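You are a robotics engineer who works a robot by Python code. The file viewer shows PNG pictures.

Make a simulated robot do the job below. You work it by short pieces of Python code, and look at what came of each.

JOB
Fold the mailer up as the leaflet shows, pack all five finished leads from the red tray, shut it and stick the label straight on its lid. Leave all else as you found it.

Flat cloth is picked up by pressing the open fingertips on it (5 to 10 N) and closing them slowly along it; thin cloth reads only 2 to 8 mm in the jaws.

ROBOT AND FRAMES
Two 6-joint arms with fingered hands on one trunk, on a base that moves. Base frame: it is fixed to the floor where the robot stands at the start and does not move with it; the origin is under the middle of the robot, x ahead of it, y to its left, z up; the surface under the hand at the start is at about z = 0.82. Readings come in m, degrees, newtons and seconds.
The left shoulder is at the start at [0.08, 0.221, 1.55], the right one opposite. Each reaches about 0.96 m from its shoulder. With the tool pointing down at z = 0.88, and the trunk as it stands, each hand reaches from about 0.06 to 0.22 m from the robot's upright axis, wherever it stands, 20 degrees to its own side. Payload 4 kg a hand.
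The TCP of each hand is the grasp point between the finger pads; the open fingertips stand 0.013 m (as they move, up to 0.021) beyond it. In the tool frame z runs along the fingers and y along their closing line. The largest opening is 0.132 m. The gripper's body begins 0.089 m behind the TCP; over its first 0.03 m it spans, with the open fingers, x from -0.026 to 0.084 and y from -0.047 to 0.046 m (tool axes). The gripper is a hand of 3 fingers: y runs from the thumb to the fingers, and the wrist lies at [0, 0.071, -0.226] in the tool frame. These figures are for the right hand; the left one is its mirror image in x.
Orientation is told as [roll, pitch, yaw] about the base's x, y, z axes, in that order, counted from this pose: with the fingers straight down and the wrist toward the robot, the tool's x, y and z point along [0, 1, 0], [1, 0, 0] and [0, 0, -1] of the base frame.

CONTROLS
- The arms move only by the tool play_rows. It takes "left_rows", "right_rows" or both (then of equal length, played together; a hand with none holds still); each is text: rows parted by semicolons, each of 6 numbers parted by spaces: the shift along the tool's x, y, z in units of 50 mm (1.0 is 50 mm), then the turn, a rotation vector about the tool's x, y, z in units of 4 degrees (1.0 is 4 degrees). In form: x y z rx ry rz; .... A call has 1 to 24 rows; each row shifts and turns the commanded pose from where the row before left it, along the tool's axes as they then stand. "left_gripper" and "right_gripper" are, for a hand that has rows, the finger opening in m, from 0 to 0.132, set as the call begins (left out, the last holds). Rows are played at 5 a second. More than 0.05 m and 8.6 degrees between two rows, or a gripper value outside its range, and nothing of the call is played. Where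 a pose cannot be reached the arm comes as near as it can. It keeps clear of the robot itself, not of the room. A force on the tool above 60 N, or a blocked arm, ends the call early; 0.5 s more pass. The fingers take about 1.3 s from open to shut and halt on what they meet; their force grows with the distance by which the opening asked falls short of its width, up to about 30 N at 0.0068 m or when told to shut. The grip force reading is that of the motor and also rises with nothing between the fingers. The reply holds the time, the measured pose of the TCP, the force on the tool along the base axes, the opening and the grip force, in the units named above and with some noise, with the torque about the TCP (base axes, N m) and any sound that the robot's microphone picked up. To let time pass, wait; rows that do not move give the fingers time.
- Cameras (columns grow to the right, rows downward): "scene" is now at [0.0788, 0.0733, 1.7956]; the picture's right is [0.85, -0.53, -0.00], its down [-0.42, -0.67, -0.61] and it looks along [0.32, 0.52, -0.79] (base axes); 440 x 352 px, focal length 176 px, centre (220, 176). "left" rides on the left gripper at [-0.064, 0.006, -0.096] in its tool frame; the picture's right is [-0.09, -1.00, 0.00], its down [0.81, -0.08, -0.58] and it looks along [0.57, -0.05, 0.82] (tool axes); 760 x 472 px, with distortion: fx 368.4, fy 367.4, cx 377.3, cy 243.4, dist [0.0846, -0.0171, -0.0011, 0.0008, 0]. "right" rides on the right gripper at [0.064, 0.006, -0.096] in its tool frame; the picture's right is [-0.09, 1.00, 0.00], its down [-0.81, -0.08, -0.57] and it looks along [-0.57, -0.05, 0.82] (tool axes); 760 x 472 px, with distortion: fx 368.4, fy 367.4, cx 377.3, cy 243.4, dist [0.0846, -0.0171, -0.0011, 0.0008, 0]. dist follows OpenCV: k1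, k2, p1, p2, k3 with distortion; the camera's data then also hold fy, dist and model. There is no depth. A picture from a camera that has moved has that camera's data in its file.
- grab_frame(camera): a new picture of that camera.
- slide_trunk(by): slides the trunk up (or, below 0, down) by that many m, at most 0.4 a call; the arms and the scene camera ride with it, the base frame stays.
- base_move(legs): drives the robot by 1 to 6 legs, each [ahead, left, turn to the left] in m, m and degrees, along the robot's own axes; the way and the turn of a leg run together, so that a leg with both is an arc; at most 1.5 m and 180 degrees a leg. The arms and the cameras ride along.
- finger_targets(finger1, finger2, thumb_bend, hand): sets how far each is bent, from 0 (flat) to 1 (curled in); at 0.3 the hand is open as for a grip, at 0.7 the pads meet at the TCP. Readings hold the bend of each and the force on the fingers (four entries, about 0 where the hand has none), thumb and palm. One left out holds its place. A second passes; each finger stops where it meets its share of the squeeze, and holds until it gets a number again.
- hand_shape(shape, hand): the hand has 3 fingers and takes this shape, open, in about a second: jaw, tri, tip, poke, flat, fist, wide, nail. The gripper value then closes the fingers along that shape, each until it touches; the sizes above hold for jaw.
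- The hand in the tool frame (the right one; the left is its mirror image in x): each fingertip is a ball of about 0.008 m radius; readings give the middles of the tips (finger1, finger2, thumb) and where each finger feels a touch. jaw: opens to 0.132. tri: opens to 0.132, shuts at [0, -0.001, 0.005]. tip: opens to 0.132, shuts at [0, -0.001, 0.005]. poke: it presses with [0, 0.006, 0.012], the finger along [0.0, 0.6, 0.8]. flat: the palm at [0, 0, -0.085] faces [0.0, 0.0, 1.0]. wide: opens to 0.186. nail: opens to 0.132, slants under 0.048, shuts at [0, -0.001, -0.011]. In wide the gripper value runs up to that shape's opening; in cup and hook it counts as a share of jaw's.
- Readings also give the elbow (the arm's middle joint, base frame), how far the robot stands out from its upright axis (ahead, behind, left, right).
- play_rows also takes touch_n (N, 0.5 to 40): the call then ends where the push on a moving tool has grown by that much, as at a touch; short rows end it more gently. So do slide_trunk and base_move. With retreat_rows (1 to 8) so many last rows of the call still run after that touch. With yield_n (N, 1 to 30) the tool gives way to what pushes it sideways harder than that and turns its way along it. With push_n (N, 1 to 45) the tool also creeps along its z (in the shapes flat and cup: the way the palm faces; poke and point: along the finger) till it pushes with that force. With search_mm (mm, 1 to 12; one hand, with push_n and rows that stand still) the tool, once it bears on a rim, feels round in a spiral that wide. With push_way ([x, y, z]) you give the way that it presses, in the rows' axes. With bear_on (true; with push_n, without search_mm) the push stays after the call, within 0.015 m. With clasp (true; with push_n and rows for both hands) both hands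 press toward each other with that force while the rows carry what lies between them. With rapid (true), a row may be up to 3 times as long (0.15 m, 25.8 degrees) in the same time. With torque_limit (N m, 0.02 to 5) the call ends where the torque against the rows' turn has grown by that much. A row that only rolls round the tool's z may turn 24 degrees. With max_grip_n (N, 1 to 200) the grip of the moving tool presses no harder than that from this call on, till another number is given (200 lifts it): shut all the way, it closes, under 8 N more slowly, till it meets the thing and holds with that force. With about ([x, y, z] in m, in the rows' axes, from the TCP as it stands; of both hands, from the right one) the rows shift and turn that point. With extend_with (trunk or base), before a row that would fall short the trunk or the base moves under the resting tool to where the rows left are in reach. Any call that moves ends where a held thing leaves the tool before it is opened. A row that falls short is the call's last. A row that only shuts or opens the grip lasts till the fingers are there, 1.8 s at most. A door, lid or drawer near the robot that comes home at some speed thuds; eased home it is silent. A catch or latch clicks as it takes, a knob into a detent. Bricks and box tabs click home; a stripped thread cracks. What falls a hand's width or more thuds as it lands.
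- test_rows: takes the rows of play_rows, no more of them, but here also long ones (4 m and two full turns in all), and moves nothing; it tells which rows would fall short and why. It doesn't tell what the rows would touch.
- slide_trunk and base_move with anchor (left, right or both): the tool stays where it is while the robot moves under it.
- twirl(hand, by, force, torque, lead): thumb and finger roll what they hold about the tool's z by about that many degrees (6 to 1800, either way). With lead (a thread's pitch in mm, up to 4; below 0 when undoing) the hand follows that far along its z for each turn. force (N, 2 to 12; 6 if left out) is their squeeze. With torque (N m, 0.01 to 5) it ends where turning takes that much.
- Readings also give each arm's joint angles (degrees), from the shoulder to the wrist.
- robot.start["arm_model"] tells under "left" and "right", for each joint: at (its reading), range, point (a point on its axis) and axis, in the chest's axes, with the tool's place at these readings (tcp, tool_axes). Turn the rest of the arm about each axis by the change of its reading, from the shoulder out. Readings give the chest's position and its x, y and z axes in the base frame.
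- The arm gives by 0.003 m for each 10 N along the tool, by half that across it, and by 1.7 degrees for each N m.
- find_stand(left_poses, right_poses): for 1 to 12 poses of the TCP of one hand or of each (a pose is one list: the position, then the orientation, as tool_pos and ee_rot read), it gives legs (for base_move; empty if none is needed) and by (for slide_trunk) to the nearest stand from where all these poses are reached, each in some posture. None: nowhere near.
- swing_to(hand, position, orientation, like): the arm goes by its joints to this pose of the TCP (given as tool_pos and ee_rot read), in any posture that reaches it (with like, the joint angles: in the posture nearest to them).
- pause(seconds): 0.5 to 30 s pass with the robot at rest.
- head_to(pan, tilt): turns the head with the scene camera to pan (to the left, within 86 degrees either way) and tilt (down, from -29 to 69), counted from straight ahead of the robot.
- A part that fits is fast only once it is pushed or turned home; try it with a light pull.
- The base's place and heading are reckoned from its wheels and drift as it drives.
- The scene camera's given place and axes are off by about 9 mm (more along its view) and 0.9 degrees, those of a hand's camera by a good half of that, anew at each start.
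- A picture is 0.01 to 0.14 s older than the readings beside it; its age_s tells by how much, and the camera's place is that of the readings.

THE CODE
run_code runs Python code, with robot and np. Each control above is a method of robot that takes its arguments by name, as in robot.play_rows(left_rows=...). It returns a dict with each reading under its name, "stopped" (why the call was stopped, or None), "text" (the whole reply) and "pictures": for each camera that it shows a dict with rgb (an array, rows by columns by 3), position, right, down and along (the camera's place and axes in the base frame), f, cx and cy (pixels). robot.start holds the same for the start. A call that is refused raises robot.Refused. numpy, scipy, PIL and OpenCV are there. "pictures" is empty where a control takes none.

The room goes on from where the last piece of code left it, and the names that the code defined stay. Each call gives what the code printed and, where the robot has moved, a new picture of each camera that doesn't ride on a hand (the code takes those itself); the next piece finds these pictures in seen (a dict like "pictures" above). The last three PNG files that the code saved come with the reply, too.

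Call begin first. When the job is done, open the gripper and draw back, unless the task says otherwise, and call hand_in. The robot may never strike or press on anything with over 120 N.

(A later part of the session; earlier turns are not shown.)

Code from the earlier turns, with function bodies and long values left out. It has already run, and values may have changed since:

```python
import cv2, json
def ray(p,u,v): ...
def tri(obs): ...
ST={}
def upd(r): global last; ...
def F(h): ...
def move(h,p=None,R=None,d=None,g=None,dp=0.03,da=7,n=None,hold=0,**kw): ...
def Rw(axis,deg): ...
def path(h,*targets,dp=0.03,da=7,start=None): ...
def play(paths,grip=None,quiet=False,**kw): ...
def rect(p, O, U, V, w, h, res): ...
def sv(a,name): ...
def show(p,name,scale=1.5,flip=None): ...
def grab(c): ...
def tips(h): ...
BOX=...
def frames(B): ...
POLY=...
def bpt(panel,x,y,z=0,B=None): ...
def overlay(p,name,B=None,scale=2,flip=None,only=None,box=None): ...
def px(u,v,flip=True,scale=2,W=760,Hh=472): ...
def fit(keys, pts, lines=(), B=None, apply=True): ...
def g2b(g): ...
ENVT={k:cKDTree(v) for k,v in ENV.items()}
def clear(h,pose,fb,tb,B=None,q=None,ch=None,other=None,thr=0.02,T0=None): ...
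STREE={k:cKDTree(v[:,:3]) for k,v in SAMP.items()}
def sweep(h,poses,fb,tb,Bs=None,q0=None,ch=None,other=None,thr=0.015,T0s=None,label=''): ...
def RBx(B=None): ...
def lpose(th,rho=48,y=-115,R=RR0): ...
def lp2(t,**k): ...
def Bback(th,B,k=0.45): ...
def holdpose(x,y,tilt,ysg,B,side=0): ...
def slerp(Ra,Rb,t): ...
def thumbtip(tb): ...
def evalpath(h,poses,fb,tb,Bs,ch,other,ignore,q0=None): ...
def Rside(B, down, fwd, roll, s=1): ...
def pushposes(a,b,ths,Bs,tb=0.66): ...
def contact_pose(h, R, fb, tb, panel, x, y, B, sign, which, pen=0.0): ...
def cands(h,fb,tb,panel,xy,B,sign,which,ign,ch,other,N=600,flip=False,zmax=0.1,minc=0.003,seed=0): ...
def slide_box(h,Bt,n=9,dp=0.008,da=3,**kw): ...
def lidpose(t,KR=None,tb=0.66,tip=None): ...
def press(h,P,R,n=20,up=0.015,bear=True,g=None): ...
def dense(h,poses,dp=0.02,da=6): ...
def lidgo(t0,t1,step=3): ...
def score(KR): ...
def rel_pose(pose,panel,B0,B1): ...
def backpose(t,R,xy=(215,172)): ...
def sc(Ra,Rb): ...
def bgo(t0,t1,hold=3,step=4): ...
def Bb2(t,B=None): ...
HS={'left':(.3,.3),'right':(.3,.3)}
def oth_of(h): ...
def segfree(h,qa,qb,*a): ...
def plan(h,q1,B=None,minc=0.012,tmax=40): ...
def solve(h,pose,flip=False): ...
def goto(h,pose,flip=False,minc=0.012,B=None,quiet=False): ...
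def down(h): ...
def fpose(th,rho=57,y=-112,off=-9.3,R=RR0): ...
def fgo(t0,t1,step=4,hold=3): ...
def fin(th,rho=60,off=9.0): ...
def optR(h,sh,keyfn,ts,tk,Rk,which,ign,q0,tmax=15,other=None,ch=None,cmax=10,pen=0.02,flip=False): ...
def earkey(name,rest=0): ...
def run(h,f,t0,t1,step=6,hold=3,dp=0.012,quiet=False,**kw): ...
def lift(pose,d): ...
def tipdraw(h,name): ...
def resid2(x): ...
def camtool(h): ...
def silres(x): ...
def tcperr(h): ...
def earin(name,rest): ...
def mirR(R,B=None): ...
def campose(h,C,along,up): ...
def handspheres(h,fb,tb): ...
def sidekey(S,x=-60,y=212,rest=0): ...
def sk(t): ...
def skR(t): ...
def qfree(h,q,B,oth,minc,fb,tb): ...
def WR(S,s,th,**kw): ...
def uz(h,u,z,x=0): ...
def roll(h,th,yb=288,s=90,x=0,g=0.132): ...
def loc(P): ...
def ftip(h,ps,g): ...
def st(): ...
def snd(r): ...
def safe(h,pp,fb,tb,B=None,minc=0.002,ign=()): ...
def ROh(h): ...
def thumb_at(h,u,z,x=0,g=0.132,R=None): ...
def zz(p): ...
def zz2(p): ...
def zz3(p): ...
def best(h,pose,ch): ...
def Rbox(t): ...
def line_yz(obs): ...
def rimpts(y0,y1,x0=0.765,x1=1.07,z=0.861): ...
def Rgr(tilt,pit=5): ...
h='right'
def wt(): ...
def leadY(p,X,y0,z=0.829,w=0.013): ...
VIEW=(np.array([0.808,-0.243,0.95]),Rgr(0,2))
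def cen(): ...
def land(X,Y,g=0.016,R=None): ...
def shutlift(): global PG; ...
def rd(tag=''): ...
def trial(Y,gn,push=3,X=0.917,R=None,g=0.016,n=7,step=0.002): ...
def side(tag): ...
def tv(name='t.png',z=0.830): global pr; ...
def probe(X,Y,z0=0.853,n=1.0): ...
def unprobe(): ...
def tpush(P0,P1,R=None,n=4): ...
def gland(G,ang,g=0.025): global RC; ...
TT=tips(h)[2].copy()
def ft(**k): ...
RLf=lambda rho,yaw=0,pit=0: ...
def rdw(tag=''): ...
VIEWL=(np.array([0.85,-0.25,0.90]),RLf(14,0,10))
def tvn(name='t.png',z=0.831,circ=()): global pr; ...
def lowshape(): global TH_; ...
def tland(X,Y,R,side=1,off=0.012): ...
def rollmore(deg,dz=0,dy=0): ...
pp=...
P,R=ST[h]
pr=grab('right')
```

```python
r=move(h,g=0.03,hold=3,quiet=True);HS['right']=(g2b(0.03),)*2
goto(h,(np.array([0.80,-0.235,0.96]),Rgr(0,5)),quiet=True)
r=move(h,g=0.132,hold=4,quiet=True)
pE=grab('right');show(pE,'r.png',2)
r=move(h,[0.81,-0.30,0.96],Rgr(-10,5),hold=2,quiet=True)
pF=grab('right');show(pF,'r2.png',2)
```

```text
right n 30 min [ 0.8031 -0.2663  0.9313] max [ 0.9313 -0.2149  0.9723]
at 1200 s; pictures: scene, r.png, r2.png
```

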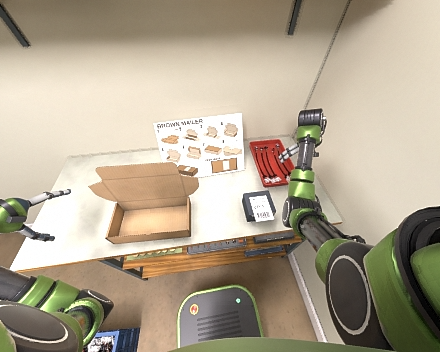

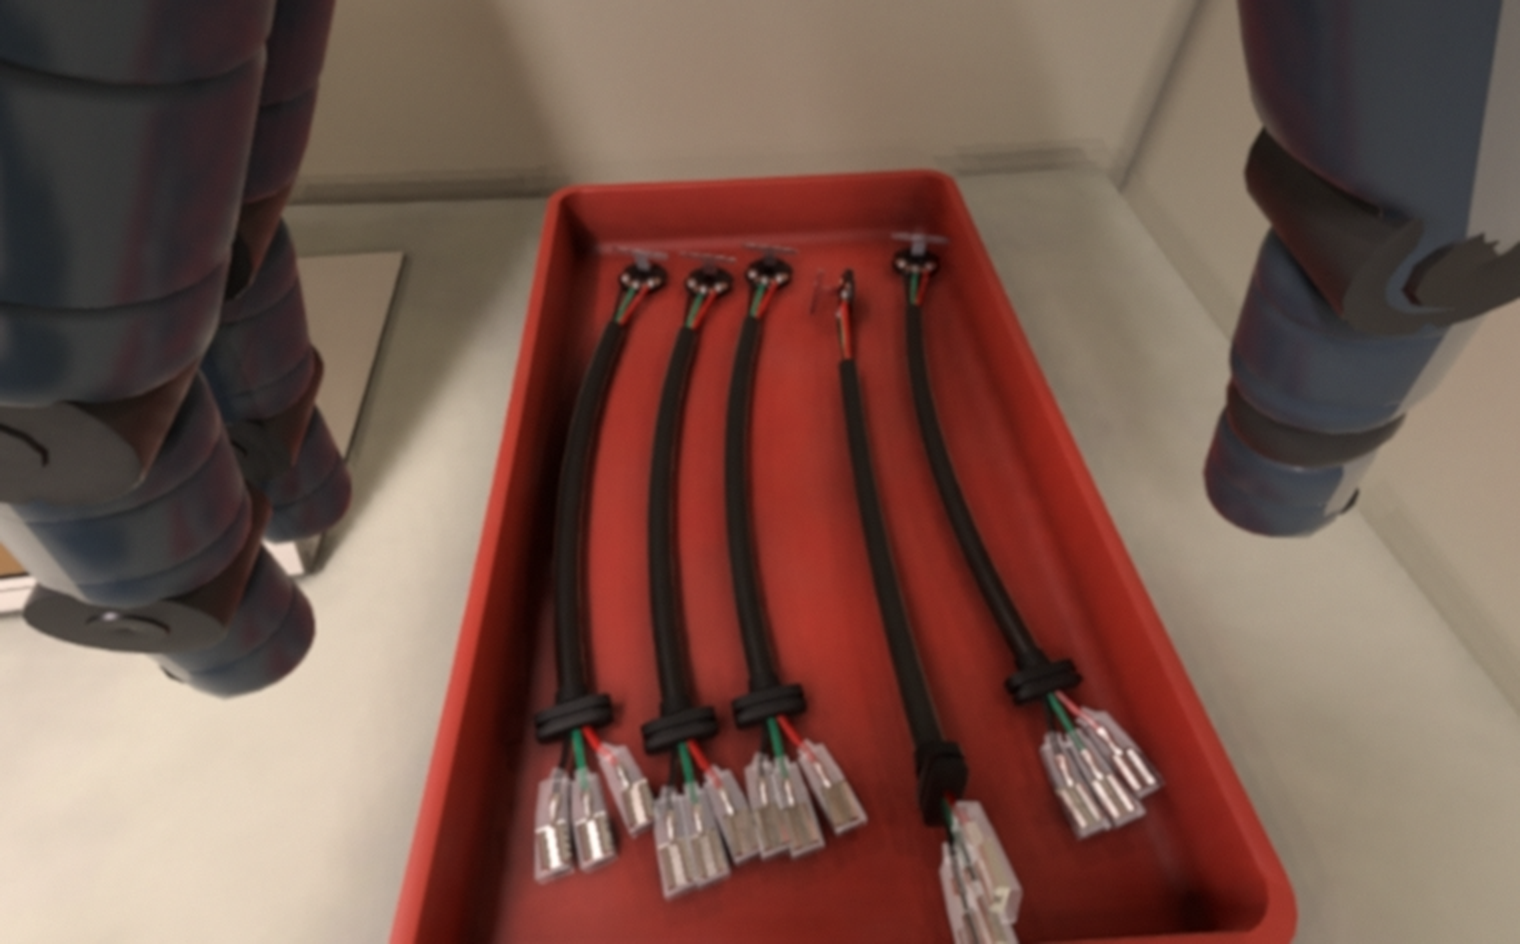

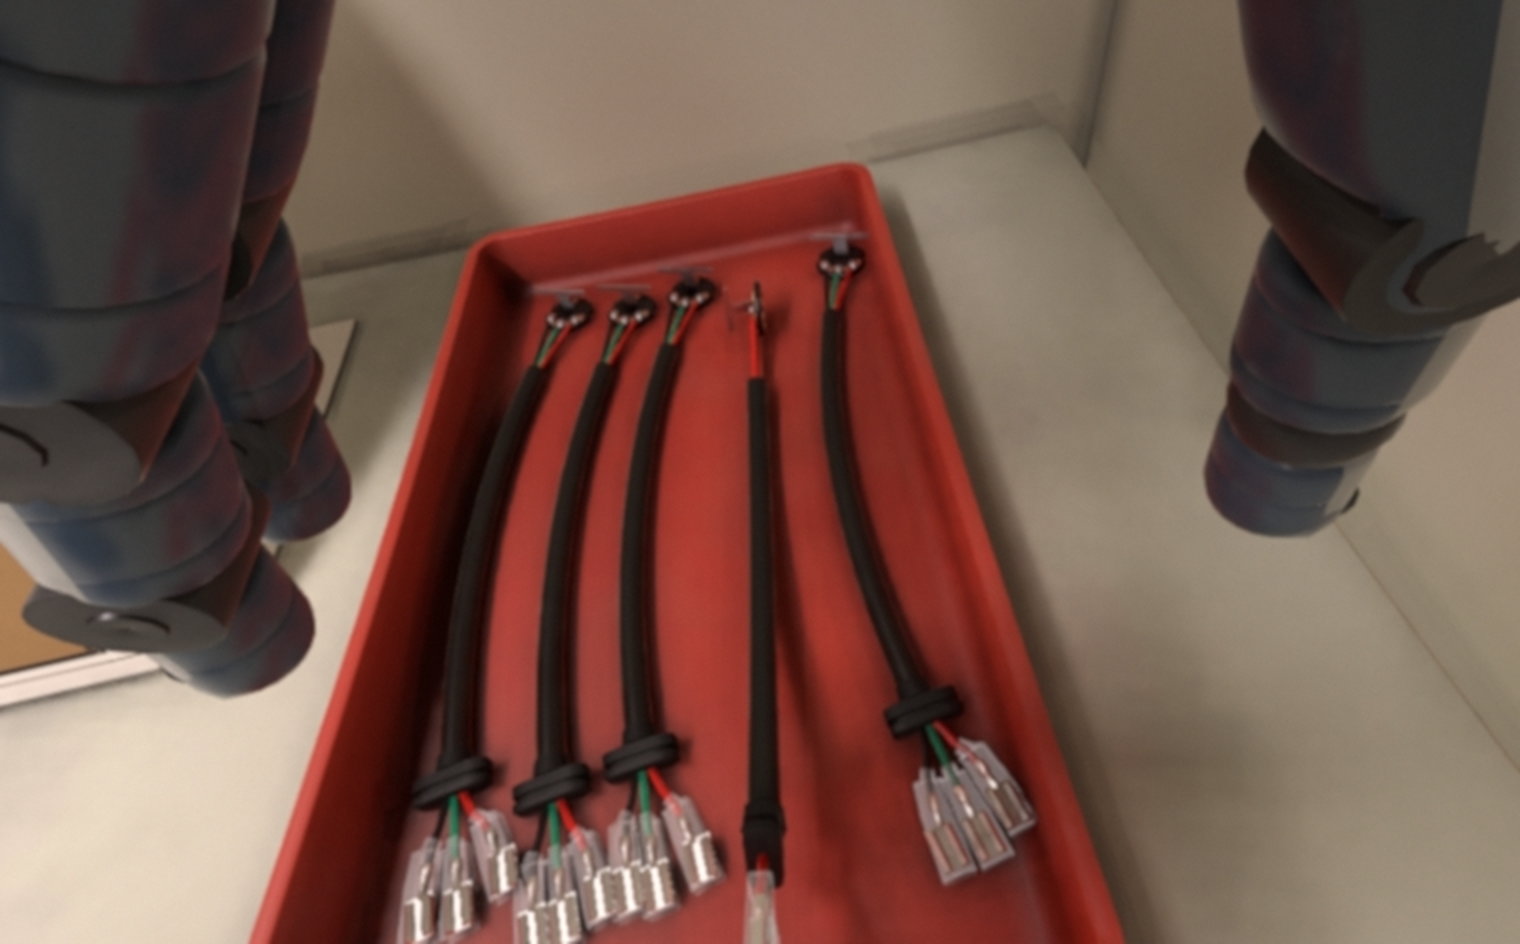

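```python
def curve3(pa,pts,pb,l1,l2):
    o,d1=ray(pb,*px(*l1));o,d2=ray(pb,*px(*l2));n=np.cross(d1,d2)
    out=[]
    for q in pts:
        oa,d=ray(pa,*px(*q));out.append(oa+d*((o-oa)@n)/(d@n))
    return np.array(out).round(4)
print(curve3(pE,[(848,362),(854,420),(866,500),(884,590),(903,665),(927,740),(943,785),(846,290)],pF,(757,380),(764,800)))
print(curve3(pE,[(748,320),(737,420),(736,500),(745,600),(762,683)],pF,(675,345),(632,600)))
for a,c in [((848,362),(757,380)),((943,785),(764,840)),((1044,680),(923,712)),((768,704),(642,757)),((768,248),(683,273)),((769,272),(691,292))]:
    print(tri([(pE,*px(*a)),(pF,*px(*c))]))
```

```text
[[ 0.9648 -0.2812  0.8344]
 [ 0.9328 -0.2787  0.8328]
 [ 0.8919 -0.2761  0.8345]
 [ 0.8521 -0.2743  0.8399]
 [ 0.824  -0.2735  0.8466]
 [ 0.8001 -0.2733  0.8552]
 [ 0.7878 -0.2734  0.8605]
 [ 1.0016 -0.2854  0.8435]]
[[ 1.0198 -0.2421  0.815 ]
 [ 0.9564 -0.2326  0.8121]
 [ 0.9071 -0.2294  0.8198]
 [ 0.854  -0.2298  0.8371]
 [ 0.8188 -0.2325  0.8546]]
(array([ 0.9636, -0.2811,  0.8348]), [0.0005, 0.0005])
(array([ 0.7884, -0.2734,  0.8604]), [0.0005, 0.0005])
(array([ 0.821 , -0.3166,  0.8348]), [0.0003, 0.0003])
(array([ 0.822 , -0.2344,  0.8306]), [0.0003, 0.0003])
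(array([ 1.0334, -0.2535,  0.8441]), [0.0014, 0.0014])
(array([ 1.0354, -0.254 ,  0.8303]), [0.0006, 0.0006])
at 1200 s; pictures: none, as the robot has not moved
```

```python
def midgrab(X,Y,yaw=0,pit=-3,g=0.02,gn=10,zmin=None):
    R=Rw([0,0,1],yaw)@Rgr(-1,pit)
    r=move(h,[X,Y,0.89],R,g=g,dp=0.03,hold=2,quiet=True)
    r=move(h,[X,Y,0.862],R,dp=0.014,hold=2,quiet=True);c=cen()
    r=move(h,d=[X-c[0],Y-c[1],-0.028],dp=0.003,touch_n=1.5,quiet=True);rdw('landed')
    r=move(h,d=[0,0,0.0005],n=1,quiet=True)
    r=move(h,g=0.0,hold=7,max_grip_n=gn,quiet=True);rdw('shut');print(last['right_gripper_force'])
    for i in range(3):
        r=move(h,d=[0,0,0.006],n=1,quiet=True);rdw(i)
        if r['stopped'] or 'right_touch' not in last: break
midgrab(0.874,-0.2752,yaw=-3)
pr=grab('right');show(pr,'r.png',2)
```

```text
!! stopped in row 10 (right hand): the force on the tool changed by as much as was asked; the commanded pose now lies on the row's line, as far along as the tool got
landed tips [[863.8, -256.4, 836.5], [888.1, -256.5, 835.2], [874.5, -293.5, 836.3]] touch [None, None, [878.4, -294.1, 825.1]] ff [0.2, 0.0, 0.1, 0.0, 0.4] F [ 0.2 -0.6  0.3]
shut tips [[864.8, -264.1, 834.1], [888.2, -264.4, 832.9], [874.9, -285.5, 834.6]] touch [[864.4, -270.2, 835.7], [886.6, -270.2, 834.5], [875.3, -279.1, 835.3]] ff [4.4, 4.1, 0.0, 0.1, 8.9] F [ 1.3 -0.4 -0.1]
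10.2
0 tips [[862.4, -264.3, 840.5], [885.7, -264.7, 839.3], [872.5, -285.7, 841.0]] touch [[861.5, -271.0, 842.8], [884.7, -270.2, 840.4], [873.5, -279.6, 841.8]] ff [4.4, 4.1, 0.0, 0.1, 8.8] F [-0.3  0.4 -0.9]
1 tips [[863.0, -265.2, 845.9], [886.4, -265.6, 844.7], [873.1, -286.6, 846.4]] touch [[862.3, -271.9, 848.3], [884.7, -271.8, 846.0], [873.5, -279.5, 847.4]] ff [4.4, 4.3, 0.0, 0.0, 9.0] F [-0.2  0.2 -0.1]
2 tips [[862.9, -264.6, 852.8], [886.3, -265.0, 851.6], [873.0, -286.0, 853.2]] touch [[862.9, -270.5, 854.4], [884.9, -270.3, 852.7], [873.0, -279.7, 853.9]] ff [4.3, 4.1, 0.0, 0.0, 8.9] F [-0.5  0.5 -0.2]
at 1211 s; pictures: scene, r.png
```

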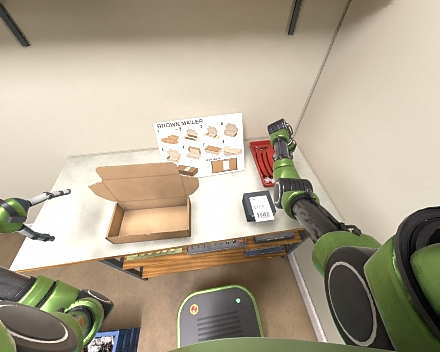

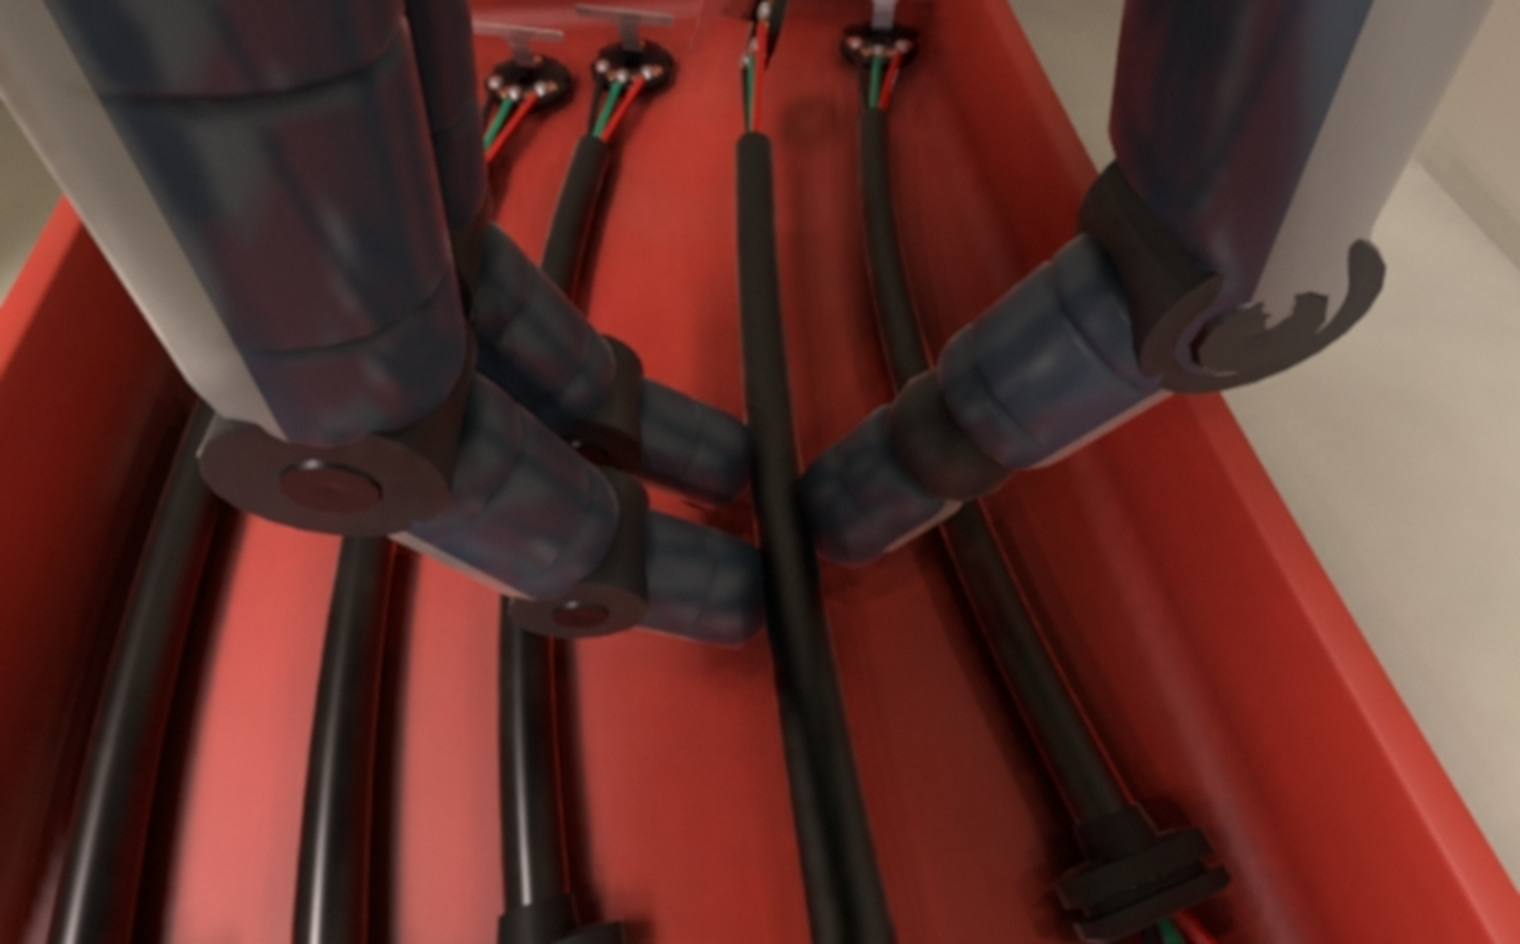

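```python
def leadpts(pose,a=0.13,bb=0.142):
    s=np.linspace(-bb,a,28);return pose[0]+np.stack([s,0*s,0.004-s**2/1.0],1)@pose[1].T
def leadclear(pp):
    Fm=frames(BOX);res={}
    for i,ps in enumerate(pp):
        C=leadpts(ps)
        for k in POLY:
            T=Fm[k];d=STREE[k].query((C-T[:3,3])@T[:3,:3])[0].min()
            if d<res.get(k,(0.035,))[0]: res[k]=(round(d,3),i)
        for k,t in ENVT.items():
            d=t.query(C)[0].min()
            if d<res.get(k,(0.035,))[0]: res[k]=(round(d,3),i)
        C2,r2,n2=oth_of(h);d=(np.linalg.norm(C[:,None]-C2[None],axis=2)-r2).min()
        if d<res.get('other',(0.035,))[0]: res['other']=(round(d,3),i)
    return res
def Rb(t=0,pit=4): return RBx(BOX)@Rw([0,1,0],t)@Rw([0,0,1],90)@Rgr(0,pit)
def carrypath():
    P=ST[h][0]
    return path(h,([P[0],P[1],0.90],ST[h][1]),([0.82,-0.24,0.945],Rgr(0,4)),([0.70,-0.14,0.955],Rw([0,0,1],40)@Rgr(0,4)),([0.63,0.0,0.95],Rb()),([0.625,0.2,0.945],Rb()),(bpt('floor',-5,-6,115),Rb()),dp=0.03,da=6)
pp=carrypath();b=g2b(0.006);HS['right']=(b,b)
sweep(h,pp,b,b,BOX,other=oth_of(h),thr=0.03);print(leadclear(pp),len(pp))
```

```text
right q [14, 47, 51, -39, -92, -105] -> [-54, 30, 91, -31, -93, -132] margin 3 minq2 1 bad [] | 
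{'tray': (np.float64(0.03), 0)} 34
at 1211 s; pictures: none, as the robot has not moved
```

```python
r=play({h:pp+[pp[-1]]*2});rd('over box')
pl=grab('left');overlay(pl,'l.png');pr=grab('right');print(overlay(pr,'r.png'))
```

```text
right p [0.6433 0.3846 0.9409] rpy [ -4.    0.3 177.5] F [0.2 0.2 0.3] gap 0.0042 gf 10.2 ff [4.8, 4.4, 0.0, 0.0, 9.6, 0.1] q [-54.1, 30.0, 0.0, 92.4, -31.1, -94.1, -131.6]
over box z 0.9409 tips [[9.0, 6.2], [9.7, 5.5], [-10.4, 4.2]] touch [[4.8, 3.5], [3.4, 4.2], [-3.4, 3.8]] ff [4.8, 4.4, 0.0, 0.0, 9.6, 0.1] gf 10.2 Fz 0.3
True
at 1219 s; pictures: scene, l.png, r.png
```

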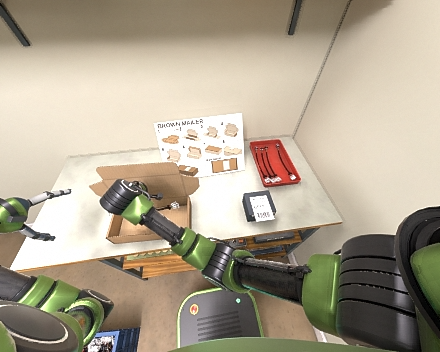

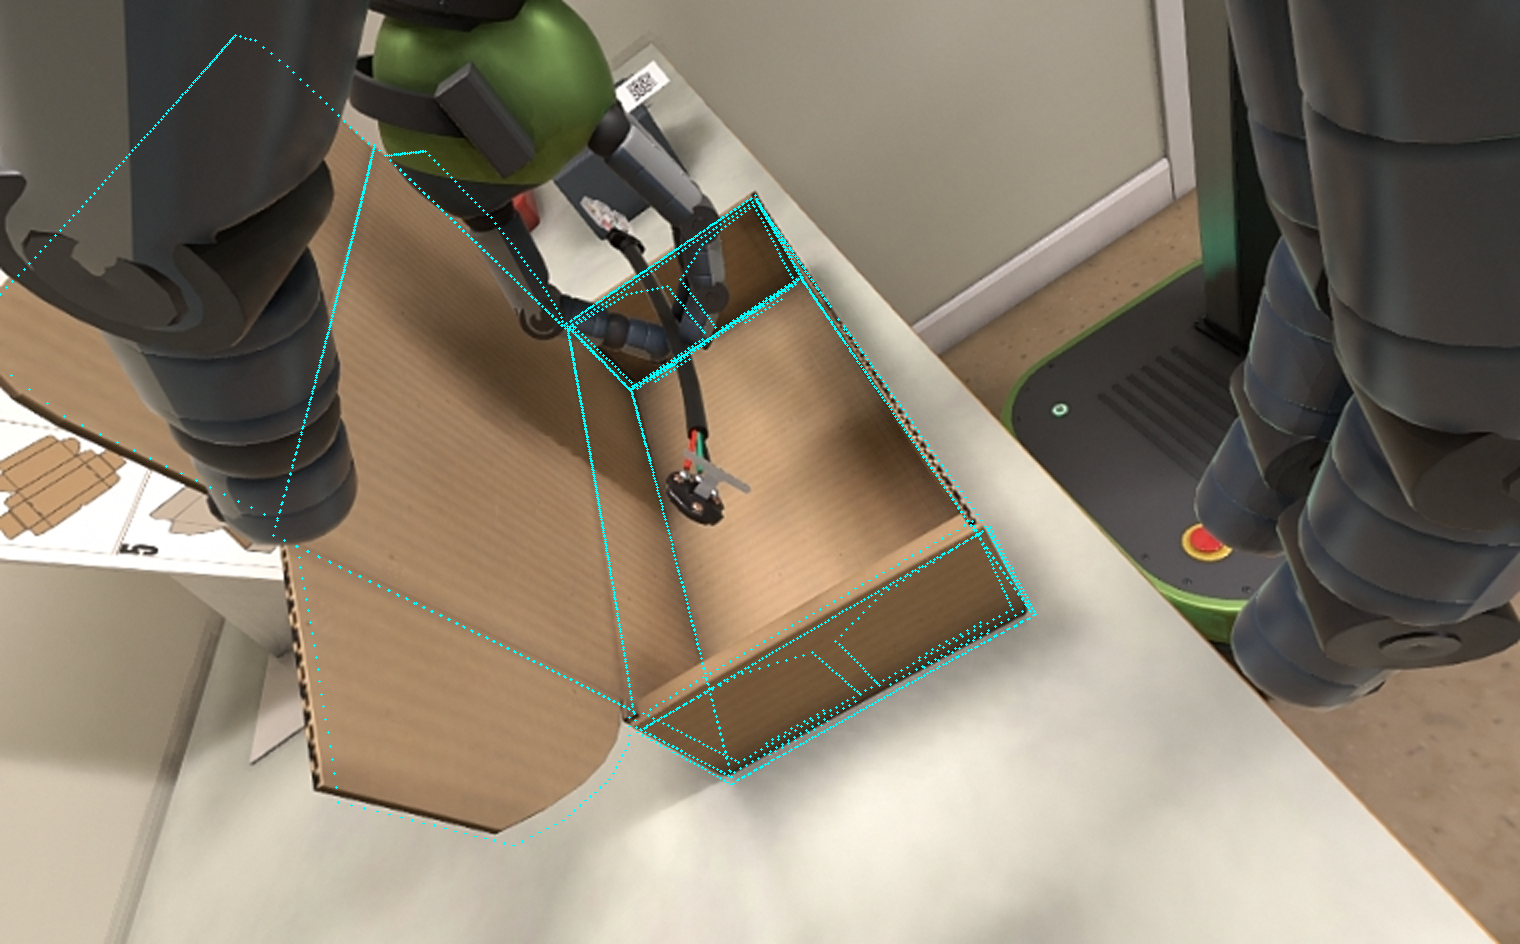

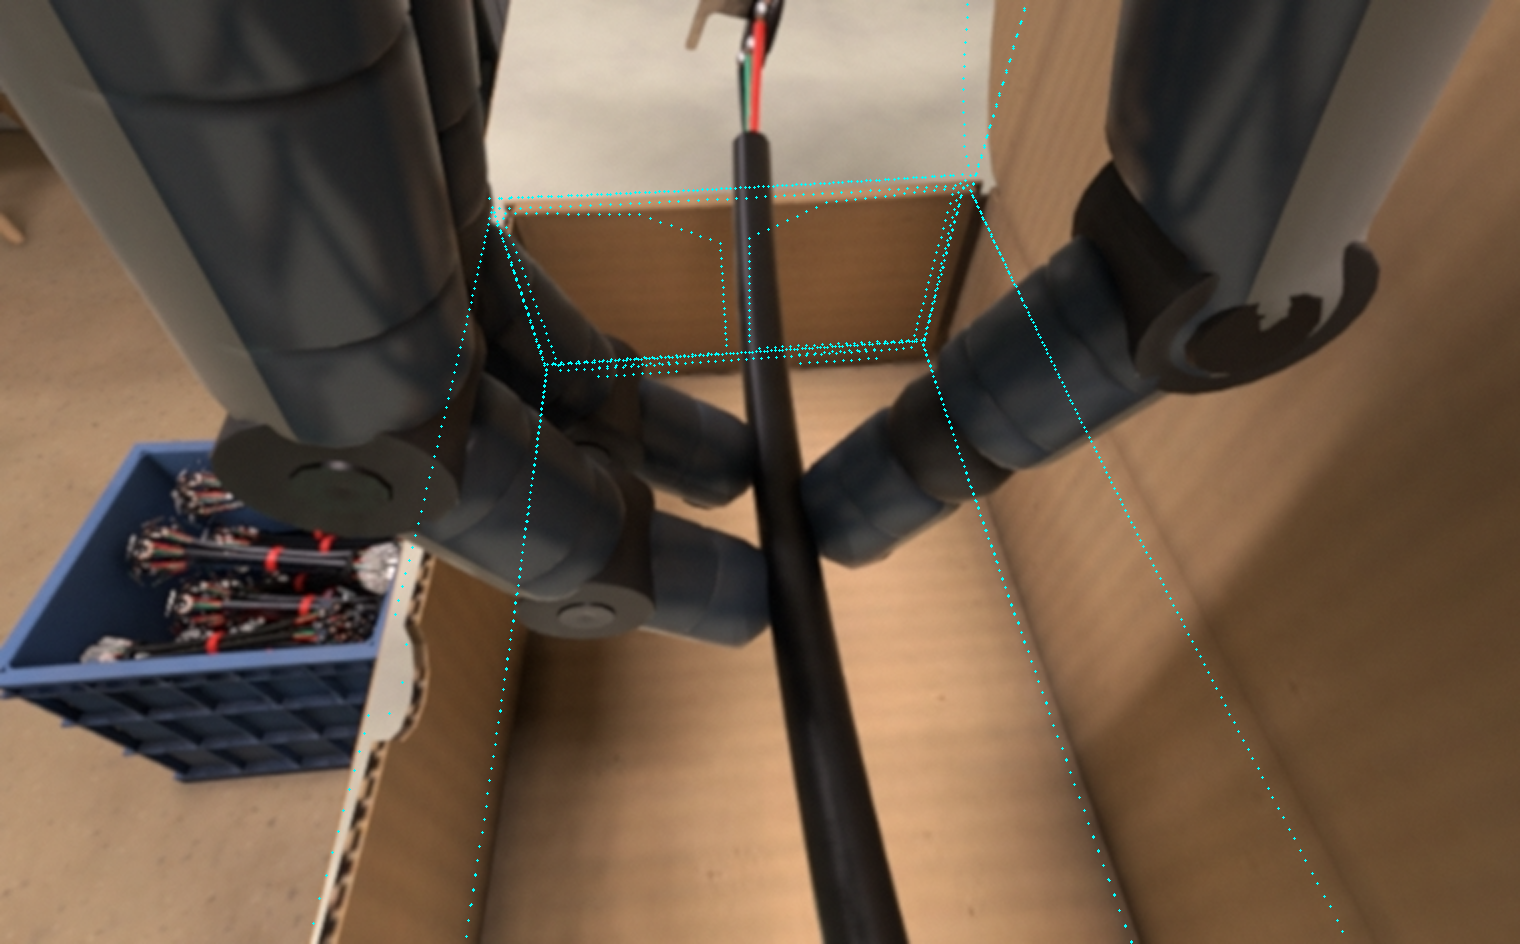

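```python
L=[(pr,'floor',(-75.5,-100),(-75.5,100),px(482,938)),(pr,'floor',(-75.5,-100),(-75.5,100),px(528,640)),
   (pr,'floor',(-50,147.5),(50,147.5),px(700,372)),(pr,'floor',(-50,147.5),(50,147.5),px(900,363)),
   (pr,'front',(-148.5,-100),(-148.5,100),px(324,930)),(pr,'front',(-148.5,-100),(-148.5,100),px(424,570)),
   (pr,'floor',(75.5,-100),(75.5,100),px(1078,760)),(pr,'floor',(75.5,-100),(75.5,100),px(1012,590))]
o=fit(['x','y','a'],[],L,apply=False)
print(tri([(pr,*px(752,133)),(pl,*px(697,430))]))
Lt=[(pl,'floor',(-50,157.5),(50,157.5),px(735,775)),(pl,'floor',(-50,157.5),(50,157.5),px(1025,612)),(pl,'floor',(-50,-147.5),(50,-147.5),px(640,385)),(pl,'floor',(-50,-147.5),(50,-147.5),px(795,288)),
(pl,'floor',(75.5,-100),(75.5,100),px(660,480)),(pl,'floor',(75.5,-100),(75.5,100),px(703,640))]
o2=fit(['x','y','a'],[],Lt,apply=False)
```

```text
{'x': 0.6482, 'y': 0.3882, 'a': -3.3669} res [ 0.6  0.4 -0.3  0.4 -0.7 -0.1  1.7 -1.9]
(array([0.6481, 0.4761, 0.9512]), [0.0022, 0.0022])
{'x': 0.6422, 'y': 0.3863, 'a': -2.0972} res [-0.3  0.2  1.1 -0.7  0.  -0. ]
at 1219 s; pictures: none, as the robot has not moved
```

```python
BOX.update(x=0.647,y=0.3865,a=-2.6)
for x,t in ((-8,15),(-20,18),(-35,25)):
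    ps=(bpt('floor',x,-6,17),Rb(t));q=best(h,ps,None)
    print(x,t,q and (q[0].round(0),round(q[1])),{k:round(v*1000) for k,v in clear(h,ps,g2b(0.02),g2b(0.02),BOX,q[0],None,oth_of(h),0.012).items() if 'table' not in k})
pp=path(h,(bpt('floor',-15,-6,85),Rb(3)),(bpt('floor',-12,-6,55),Rb(12)),(bpt('floor',-10,-6,30),Rb(15)),dp=0.015)
sweep(h,pp,b,b,BOX,other=oth_of(h),thr=0.015);print(leadclear(pp))
```

```text
-8 15 (array([ -49.,   31.,   75.,  -17.,  -87., -128.]), 28) {'f_tip/floor': 7, 't_tip/floor': 0, 'palm/lid': 10}
-20 18 (array([ -49.,   31.,   75.,  -15.,  -89., -128.]), 26) {'f_tip/floor': 8, 't_mid/floor': 11, 't_tip/floor': -1, 'f_prox/front': 9, 'f_mid/front': 10}
-35 25 (array([ -47.,   32.,   72.,  -10.,  -92., -129.]), 23) {'f_tip/floor': 10, 't_mid/floor': 7, 't_tip/floor': -3, 'f_prox/front': 3, 'f_mid/front': -1, 'f_tip/front': 1}
 right q [-54, 30, 91, -30, -93, -131] -> [-49, 31, 77, -17, -89, -129] margin 22 minq2 28 bad [] | palm/lid 12@7
{'sR': (np.float64(0.02), 7), 'pR': (np.float64(0.015), 4), 'iR': (np.float64(0.014), 4), 'eFR': (np.float64(0.017), 5), 'pL': (np.float64(0.017), 6), 'iL': (np.float64(0.016), 6), 'eBR': (np.float64(0.022), 7), 'sL': (np.float64(0.022), 7), 'eFL': (np.float64(0.02), 7), 'eBL': (np.float64(0.021), 7), 'floor': (np.float64(0.025), 7)}
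at 1219 s; pictures: none, as the robot has not moved
```

```python
r=play({h:pp},touch_n=4,quiet=True)
if not r['stopped']:
    r=move(h,bpt('floor',-10,-6,10),Rb(15),dp=0.003,touch_n=1.5,quiet=True);print(loc(ST[h][0]));rd('down')
    r=move(h,d=[0,0,0.001],n=1,quiet=True)
    r=move(h,g=0.03,hold=5,quiet=True);snd(r)
pl=grab('left');show(pl,'l.png',2);pr=grab('right');show(pr,'r.png',2)
```

```text
!! stopped in row 6 (right hand): the force on the tool changed by as much as was asked; the commanded pose now lies on the row's line, as far along as the tool got
[-8.7 -5.2 16.5]
down z 0.8398 tips [[9.3, 5.3], [11.3, 5.0], [-10.5, 3.1]] touch [[4.0, 1.5], [4.7, 4.4], [-3.6, 2.9]] ff [5.1, 4.2, 0.1, 0.1, 9.9, 0.0] gf 9.8 Fz 0.9
at 1228 s; pictures: scene, l.png, r.png
```

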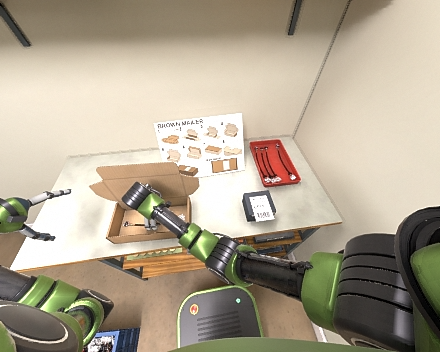

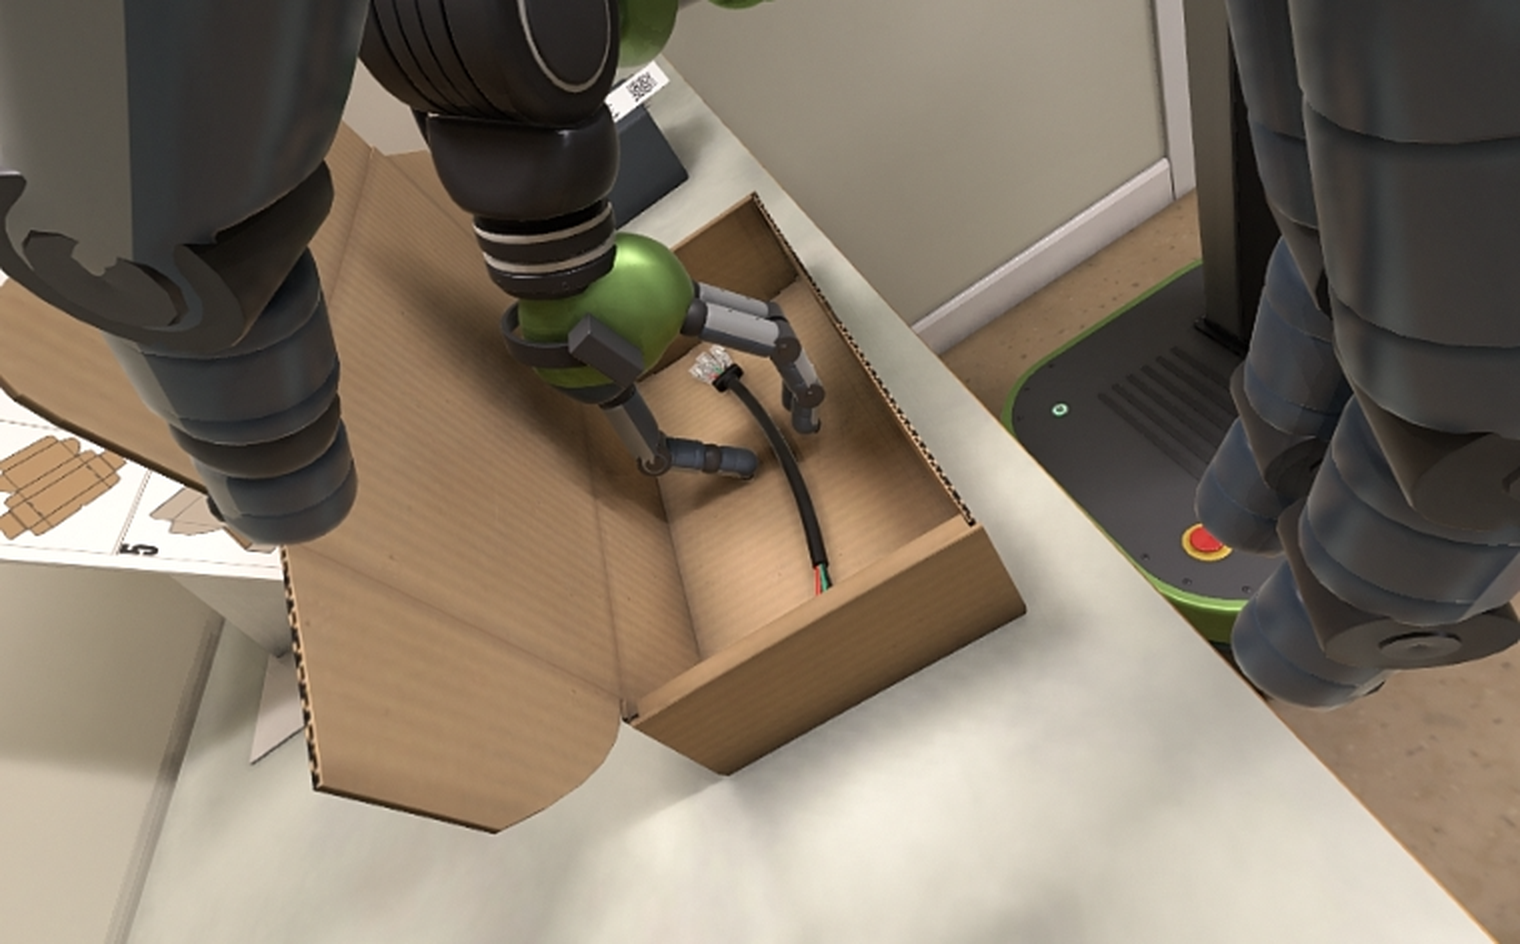

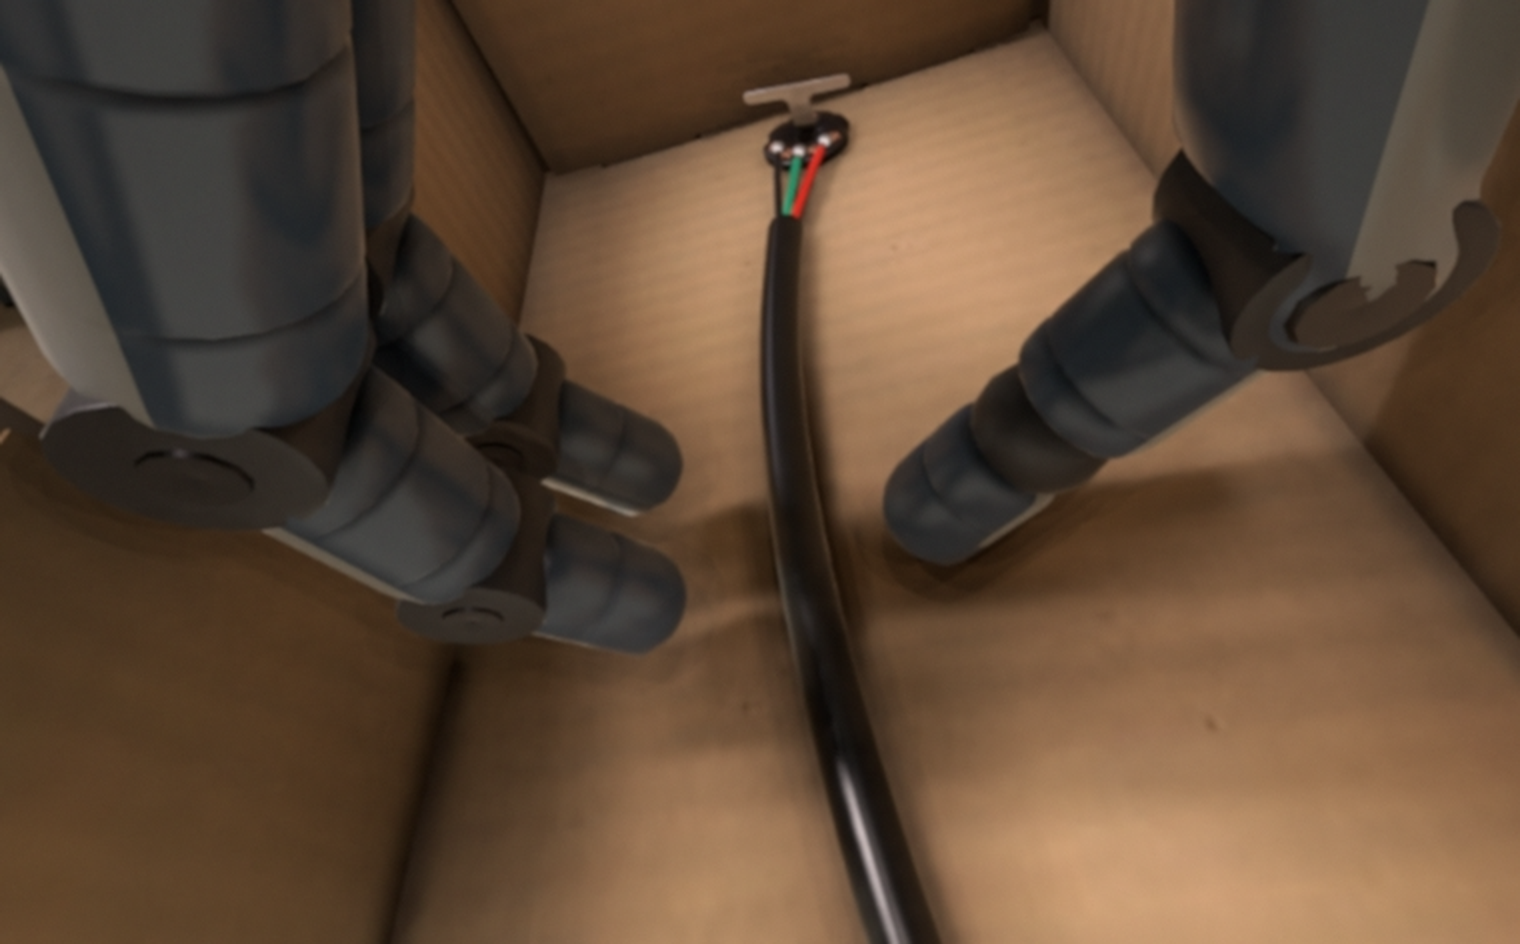

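```python
def fpose(x,y,t,g=0.016,z=11):
    R=Rb(t,0);tip=np.array([0,g/2+0.008,0.005]);return (bpt('floor',x,y,z)-R@tip,R)
def pushback(x0,x1,y=0):
    ts=lambda x: np.interp(x,[-40,-20,22],[2,-6,-27])
    xs=np.linspace(x0,x1,max(2,int(abs(x1-x0)/5)+1))
    pp=[fpose(x,y,ts(x)) for x in xs]
    return pp
pp=pushback(-24,22);bb=g2b(0.016)
sweep(h,pp,bb,bb,BOX,other=oth_of(h),thr=0.01)
```

```text
right q [-57, 26, 80, -38, -82, -123] -> [-60, 22, 78, -61, -70, -111] margin 33 minq2 22 bad [] | f_prox/front 2@0, f_tip/floor 2@1, f_mid/front 3@0, f_tip/table 4@0, f_mid/floor 4@9, t_tip/floor 6@0, f_mid/table 6@9, t_tip/table 7@0
at 1228 s; pictures: none, as the robot has not moved
```

```python
r=move(h,bpt('floor',-7,-3,17),Rb(6,2),g=0.018,n=2,hold=1,quiet=True)
r=play({h:dense(h,pp,dp=0.006,da=4)},touch_n=4,quiet=True);print(loc(wt()[0]),F(h))
def leave():
    pp=path(h,(ST[h][0]+[-0.006,0,0.012],ST[h][1]),(bpt('floor',5,-10,70),Rb(-8,2)),(bpt('floor',-10,-75,135),Rb(0,0)),dp=0.025)
    play({h:safe(h,pp,bb,bb,minc=0.0,ign=('floor','table'))},quiet=True)
    r=move(h,g=0.1,hold=3,quiet=True,max_grip_n=200)
def boxview(name='t.png'):
    global pr,pl
    pr=grab('right');pl=grab('left');out=[]
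    for p in (pr,pl):
        o=bpt('floor',90,170,5);a=np.ascontiguousarray(rect(p,o,-RBx(BOX)[:,1],-RBx(BOX)[:,0],0.34,0.18,0.0004))
        cv2.rectangle(a,(int(22.5/0.4),int(14.5/0.4)),(int(317.5/0.4),int(165.5/0.4)),(0,255,255),1);out.append(a)
    sv(np.vstack(out),name)
leave();boxview()
```

```text
!! stopped in row 2 (right hand): the force on the tool changed by as much as was asked; the commanded pose now lies on the row's line, as far along as the tool got
[-26.1 -13.7  12.6] [-0.7432  1.7714  5.6   ]
at 1234 s; pictures: scene, t.png
```

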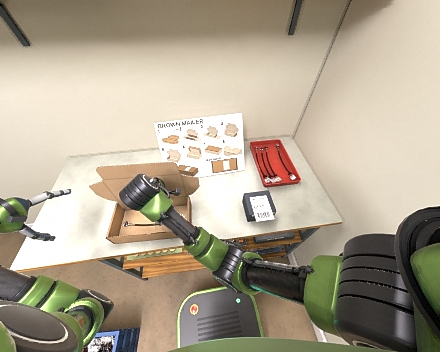

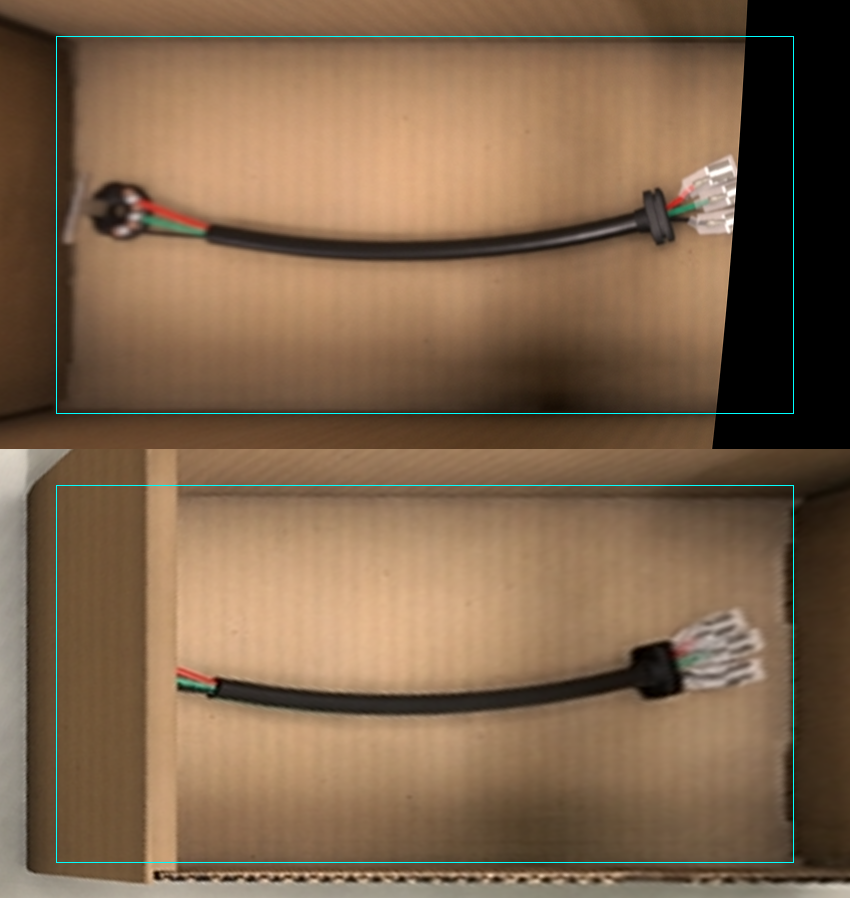

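```python
def dopush(x0,x1,y=0):
    ts=lambda x: np.interp(x,[-40,-20,22],[0,-8,-27])
    r=move(h,bpt('floor',-5,-5,100),Rb(-5,0),g=0.018,hold=2,quiet=True)
    a=fpose(x0,y,ts(x0),z=40)
    r=play({h:safe(h,path(h,a,dp=0.02),bb,bb,minc=0.001)},quiet=True)
    r=move(h,*fpose(x0,y,ts(x0),z=6),dp=0.003,touch_n=1.5,quiet=True);z=loc(wt()[0])[2];print('down',loc(wt()[0]))
    xs=np.linspace(x0,x1,max(2,int(abs(x1-x0)/5)+1))
    r=play({h:[fpose(x,y,ts(x),z=z+1.5) for x in xs]},touch_n=4,quiet=True);print(loc(wt()[0]),F(h))
dopush(-24,24)
leave();boxview()
```

```text
!! stopped in row 12 (right hand): the force on the tool changed by as much as was asked; the commanded pose now lies on the row's line, as far along as the tool got
down [-26.7 -13.3   9.1]
[ 22.9 -11.5  11.8] [-0.6184  0.3841  0.    ]
at 1246 s; pictures: scene, t.png
```

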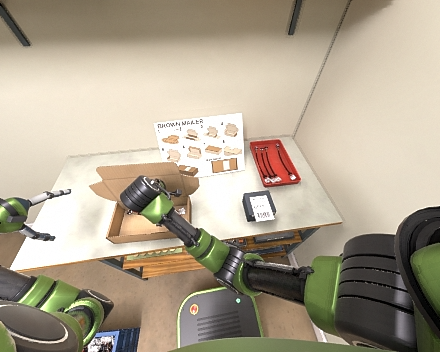

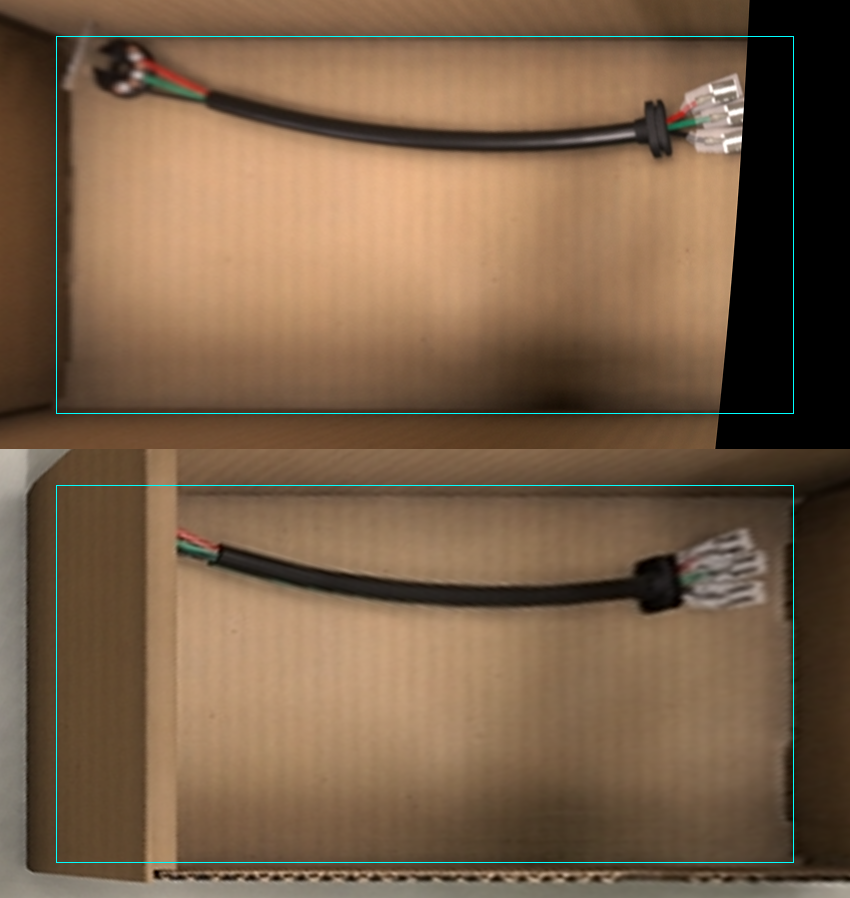

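```python
def totray():
    r=move(h,g=0.03,hold=1,quiet=True);HS['right']=(g2b(0.03),)*2;b3=g2b(0.03)
    pp=path(h,([0.625,0.2,0.95],Rb()),([0.63,0.0,0.95],Rb()),([0.70,-0.14,0.955],Rw([0,0,1],40)@Rgr(0,4)),VIEW,dp=0.04,da=7)
    play({h:safe(h,pp,b3,b3,minc=0.008)},quiet=True)
def probeshape():
    global TT
    r=move(h,g=0.1,hold=2,quiet=True,max_grip_n=200)
    ft(thumb_bend=0.45);ft(finger1=0.9,finger2=0.9);TT=tips(h)[2].copy()
totray()
r=move(h,[0.88,-0.25,0.91],Rgr(5,2),quiet=True)
probeshape()
tpush((0.898,-0.3215),(0.898,-0.294),R=Rgr(6,2))
r=move(h,*VIEW,g=0.132,hold=2,quiet=True);tv()
```

```text
!! stopped in row 9 (right hand): the force on the tool changed by as much as was asked; the commanded pose now lies on the row's line, as far along as the tool got
down [ 0.9007 -0.3176  0.833 ]
pushed [ 0.8988 -0.2994  0.8338] [ 0.9757 -0.5899  0.5   ]
at 1268 s; pictures: scene, t.png
```

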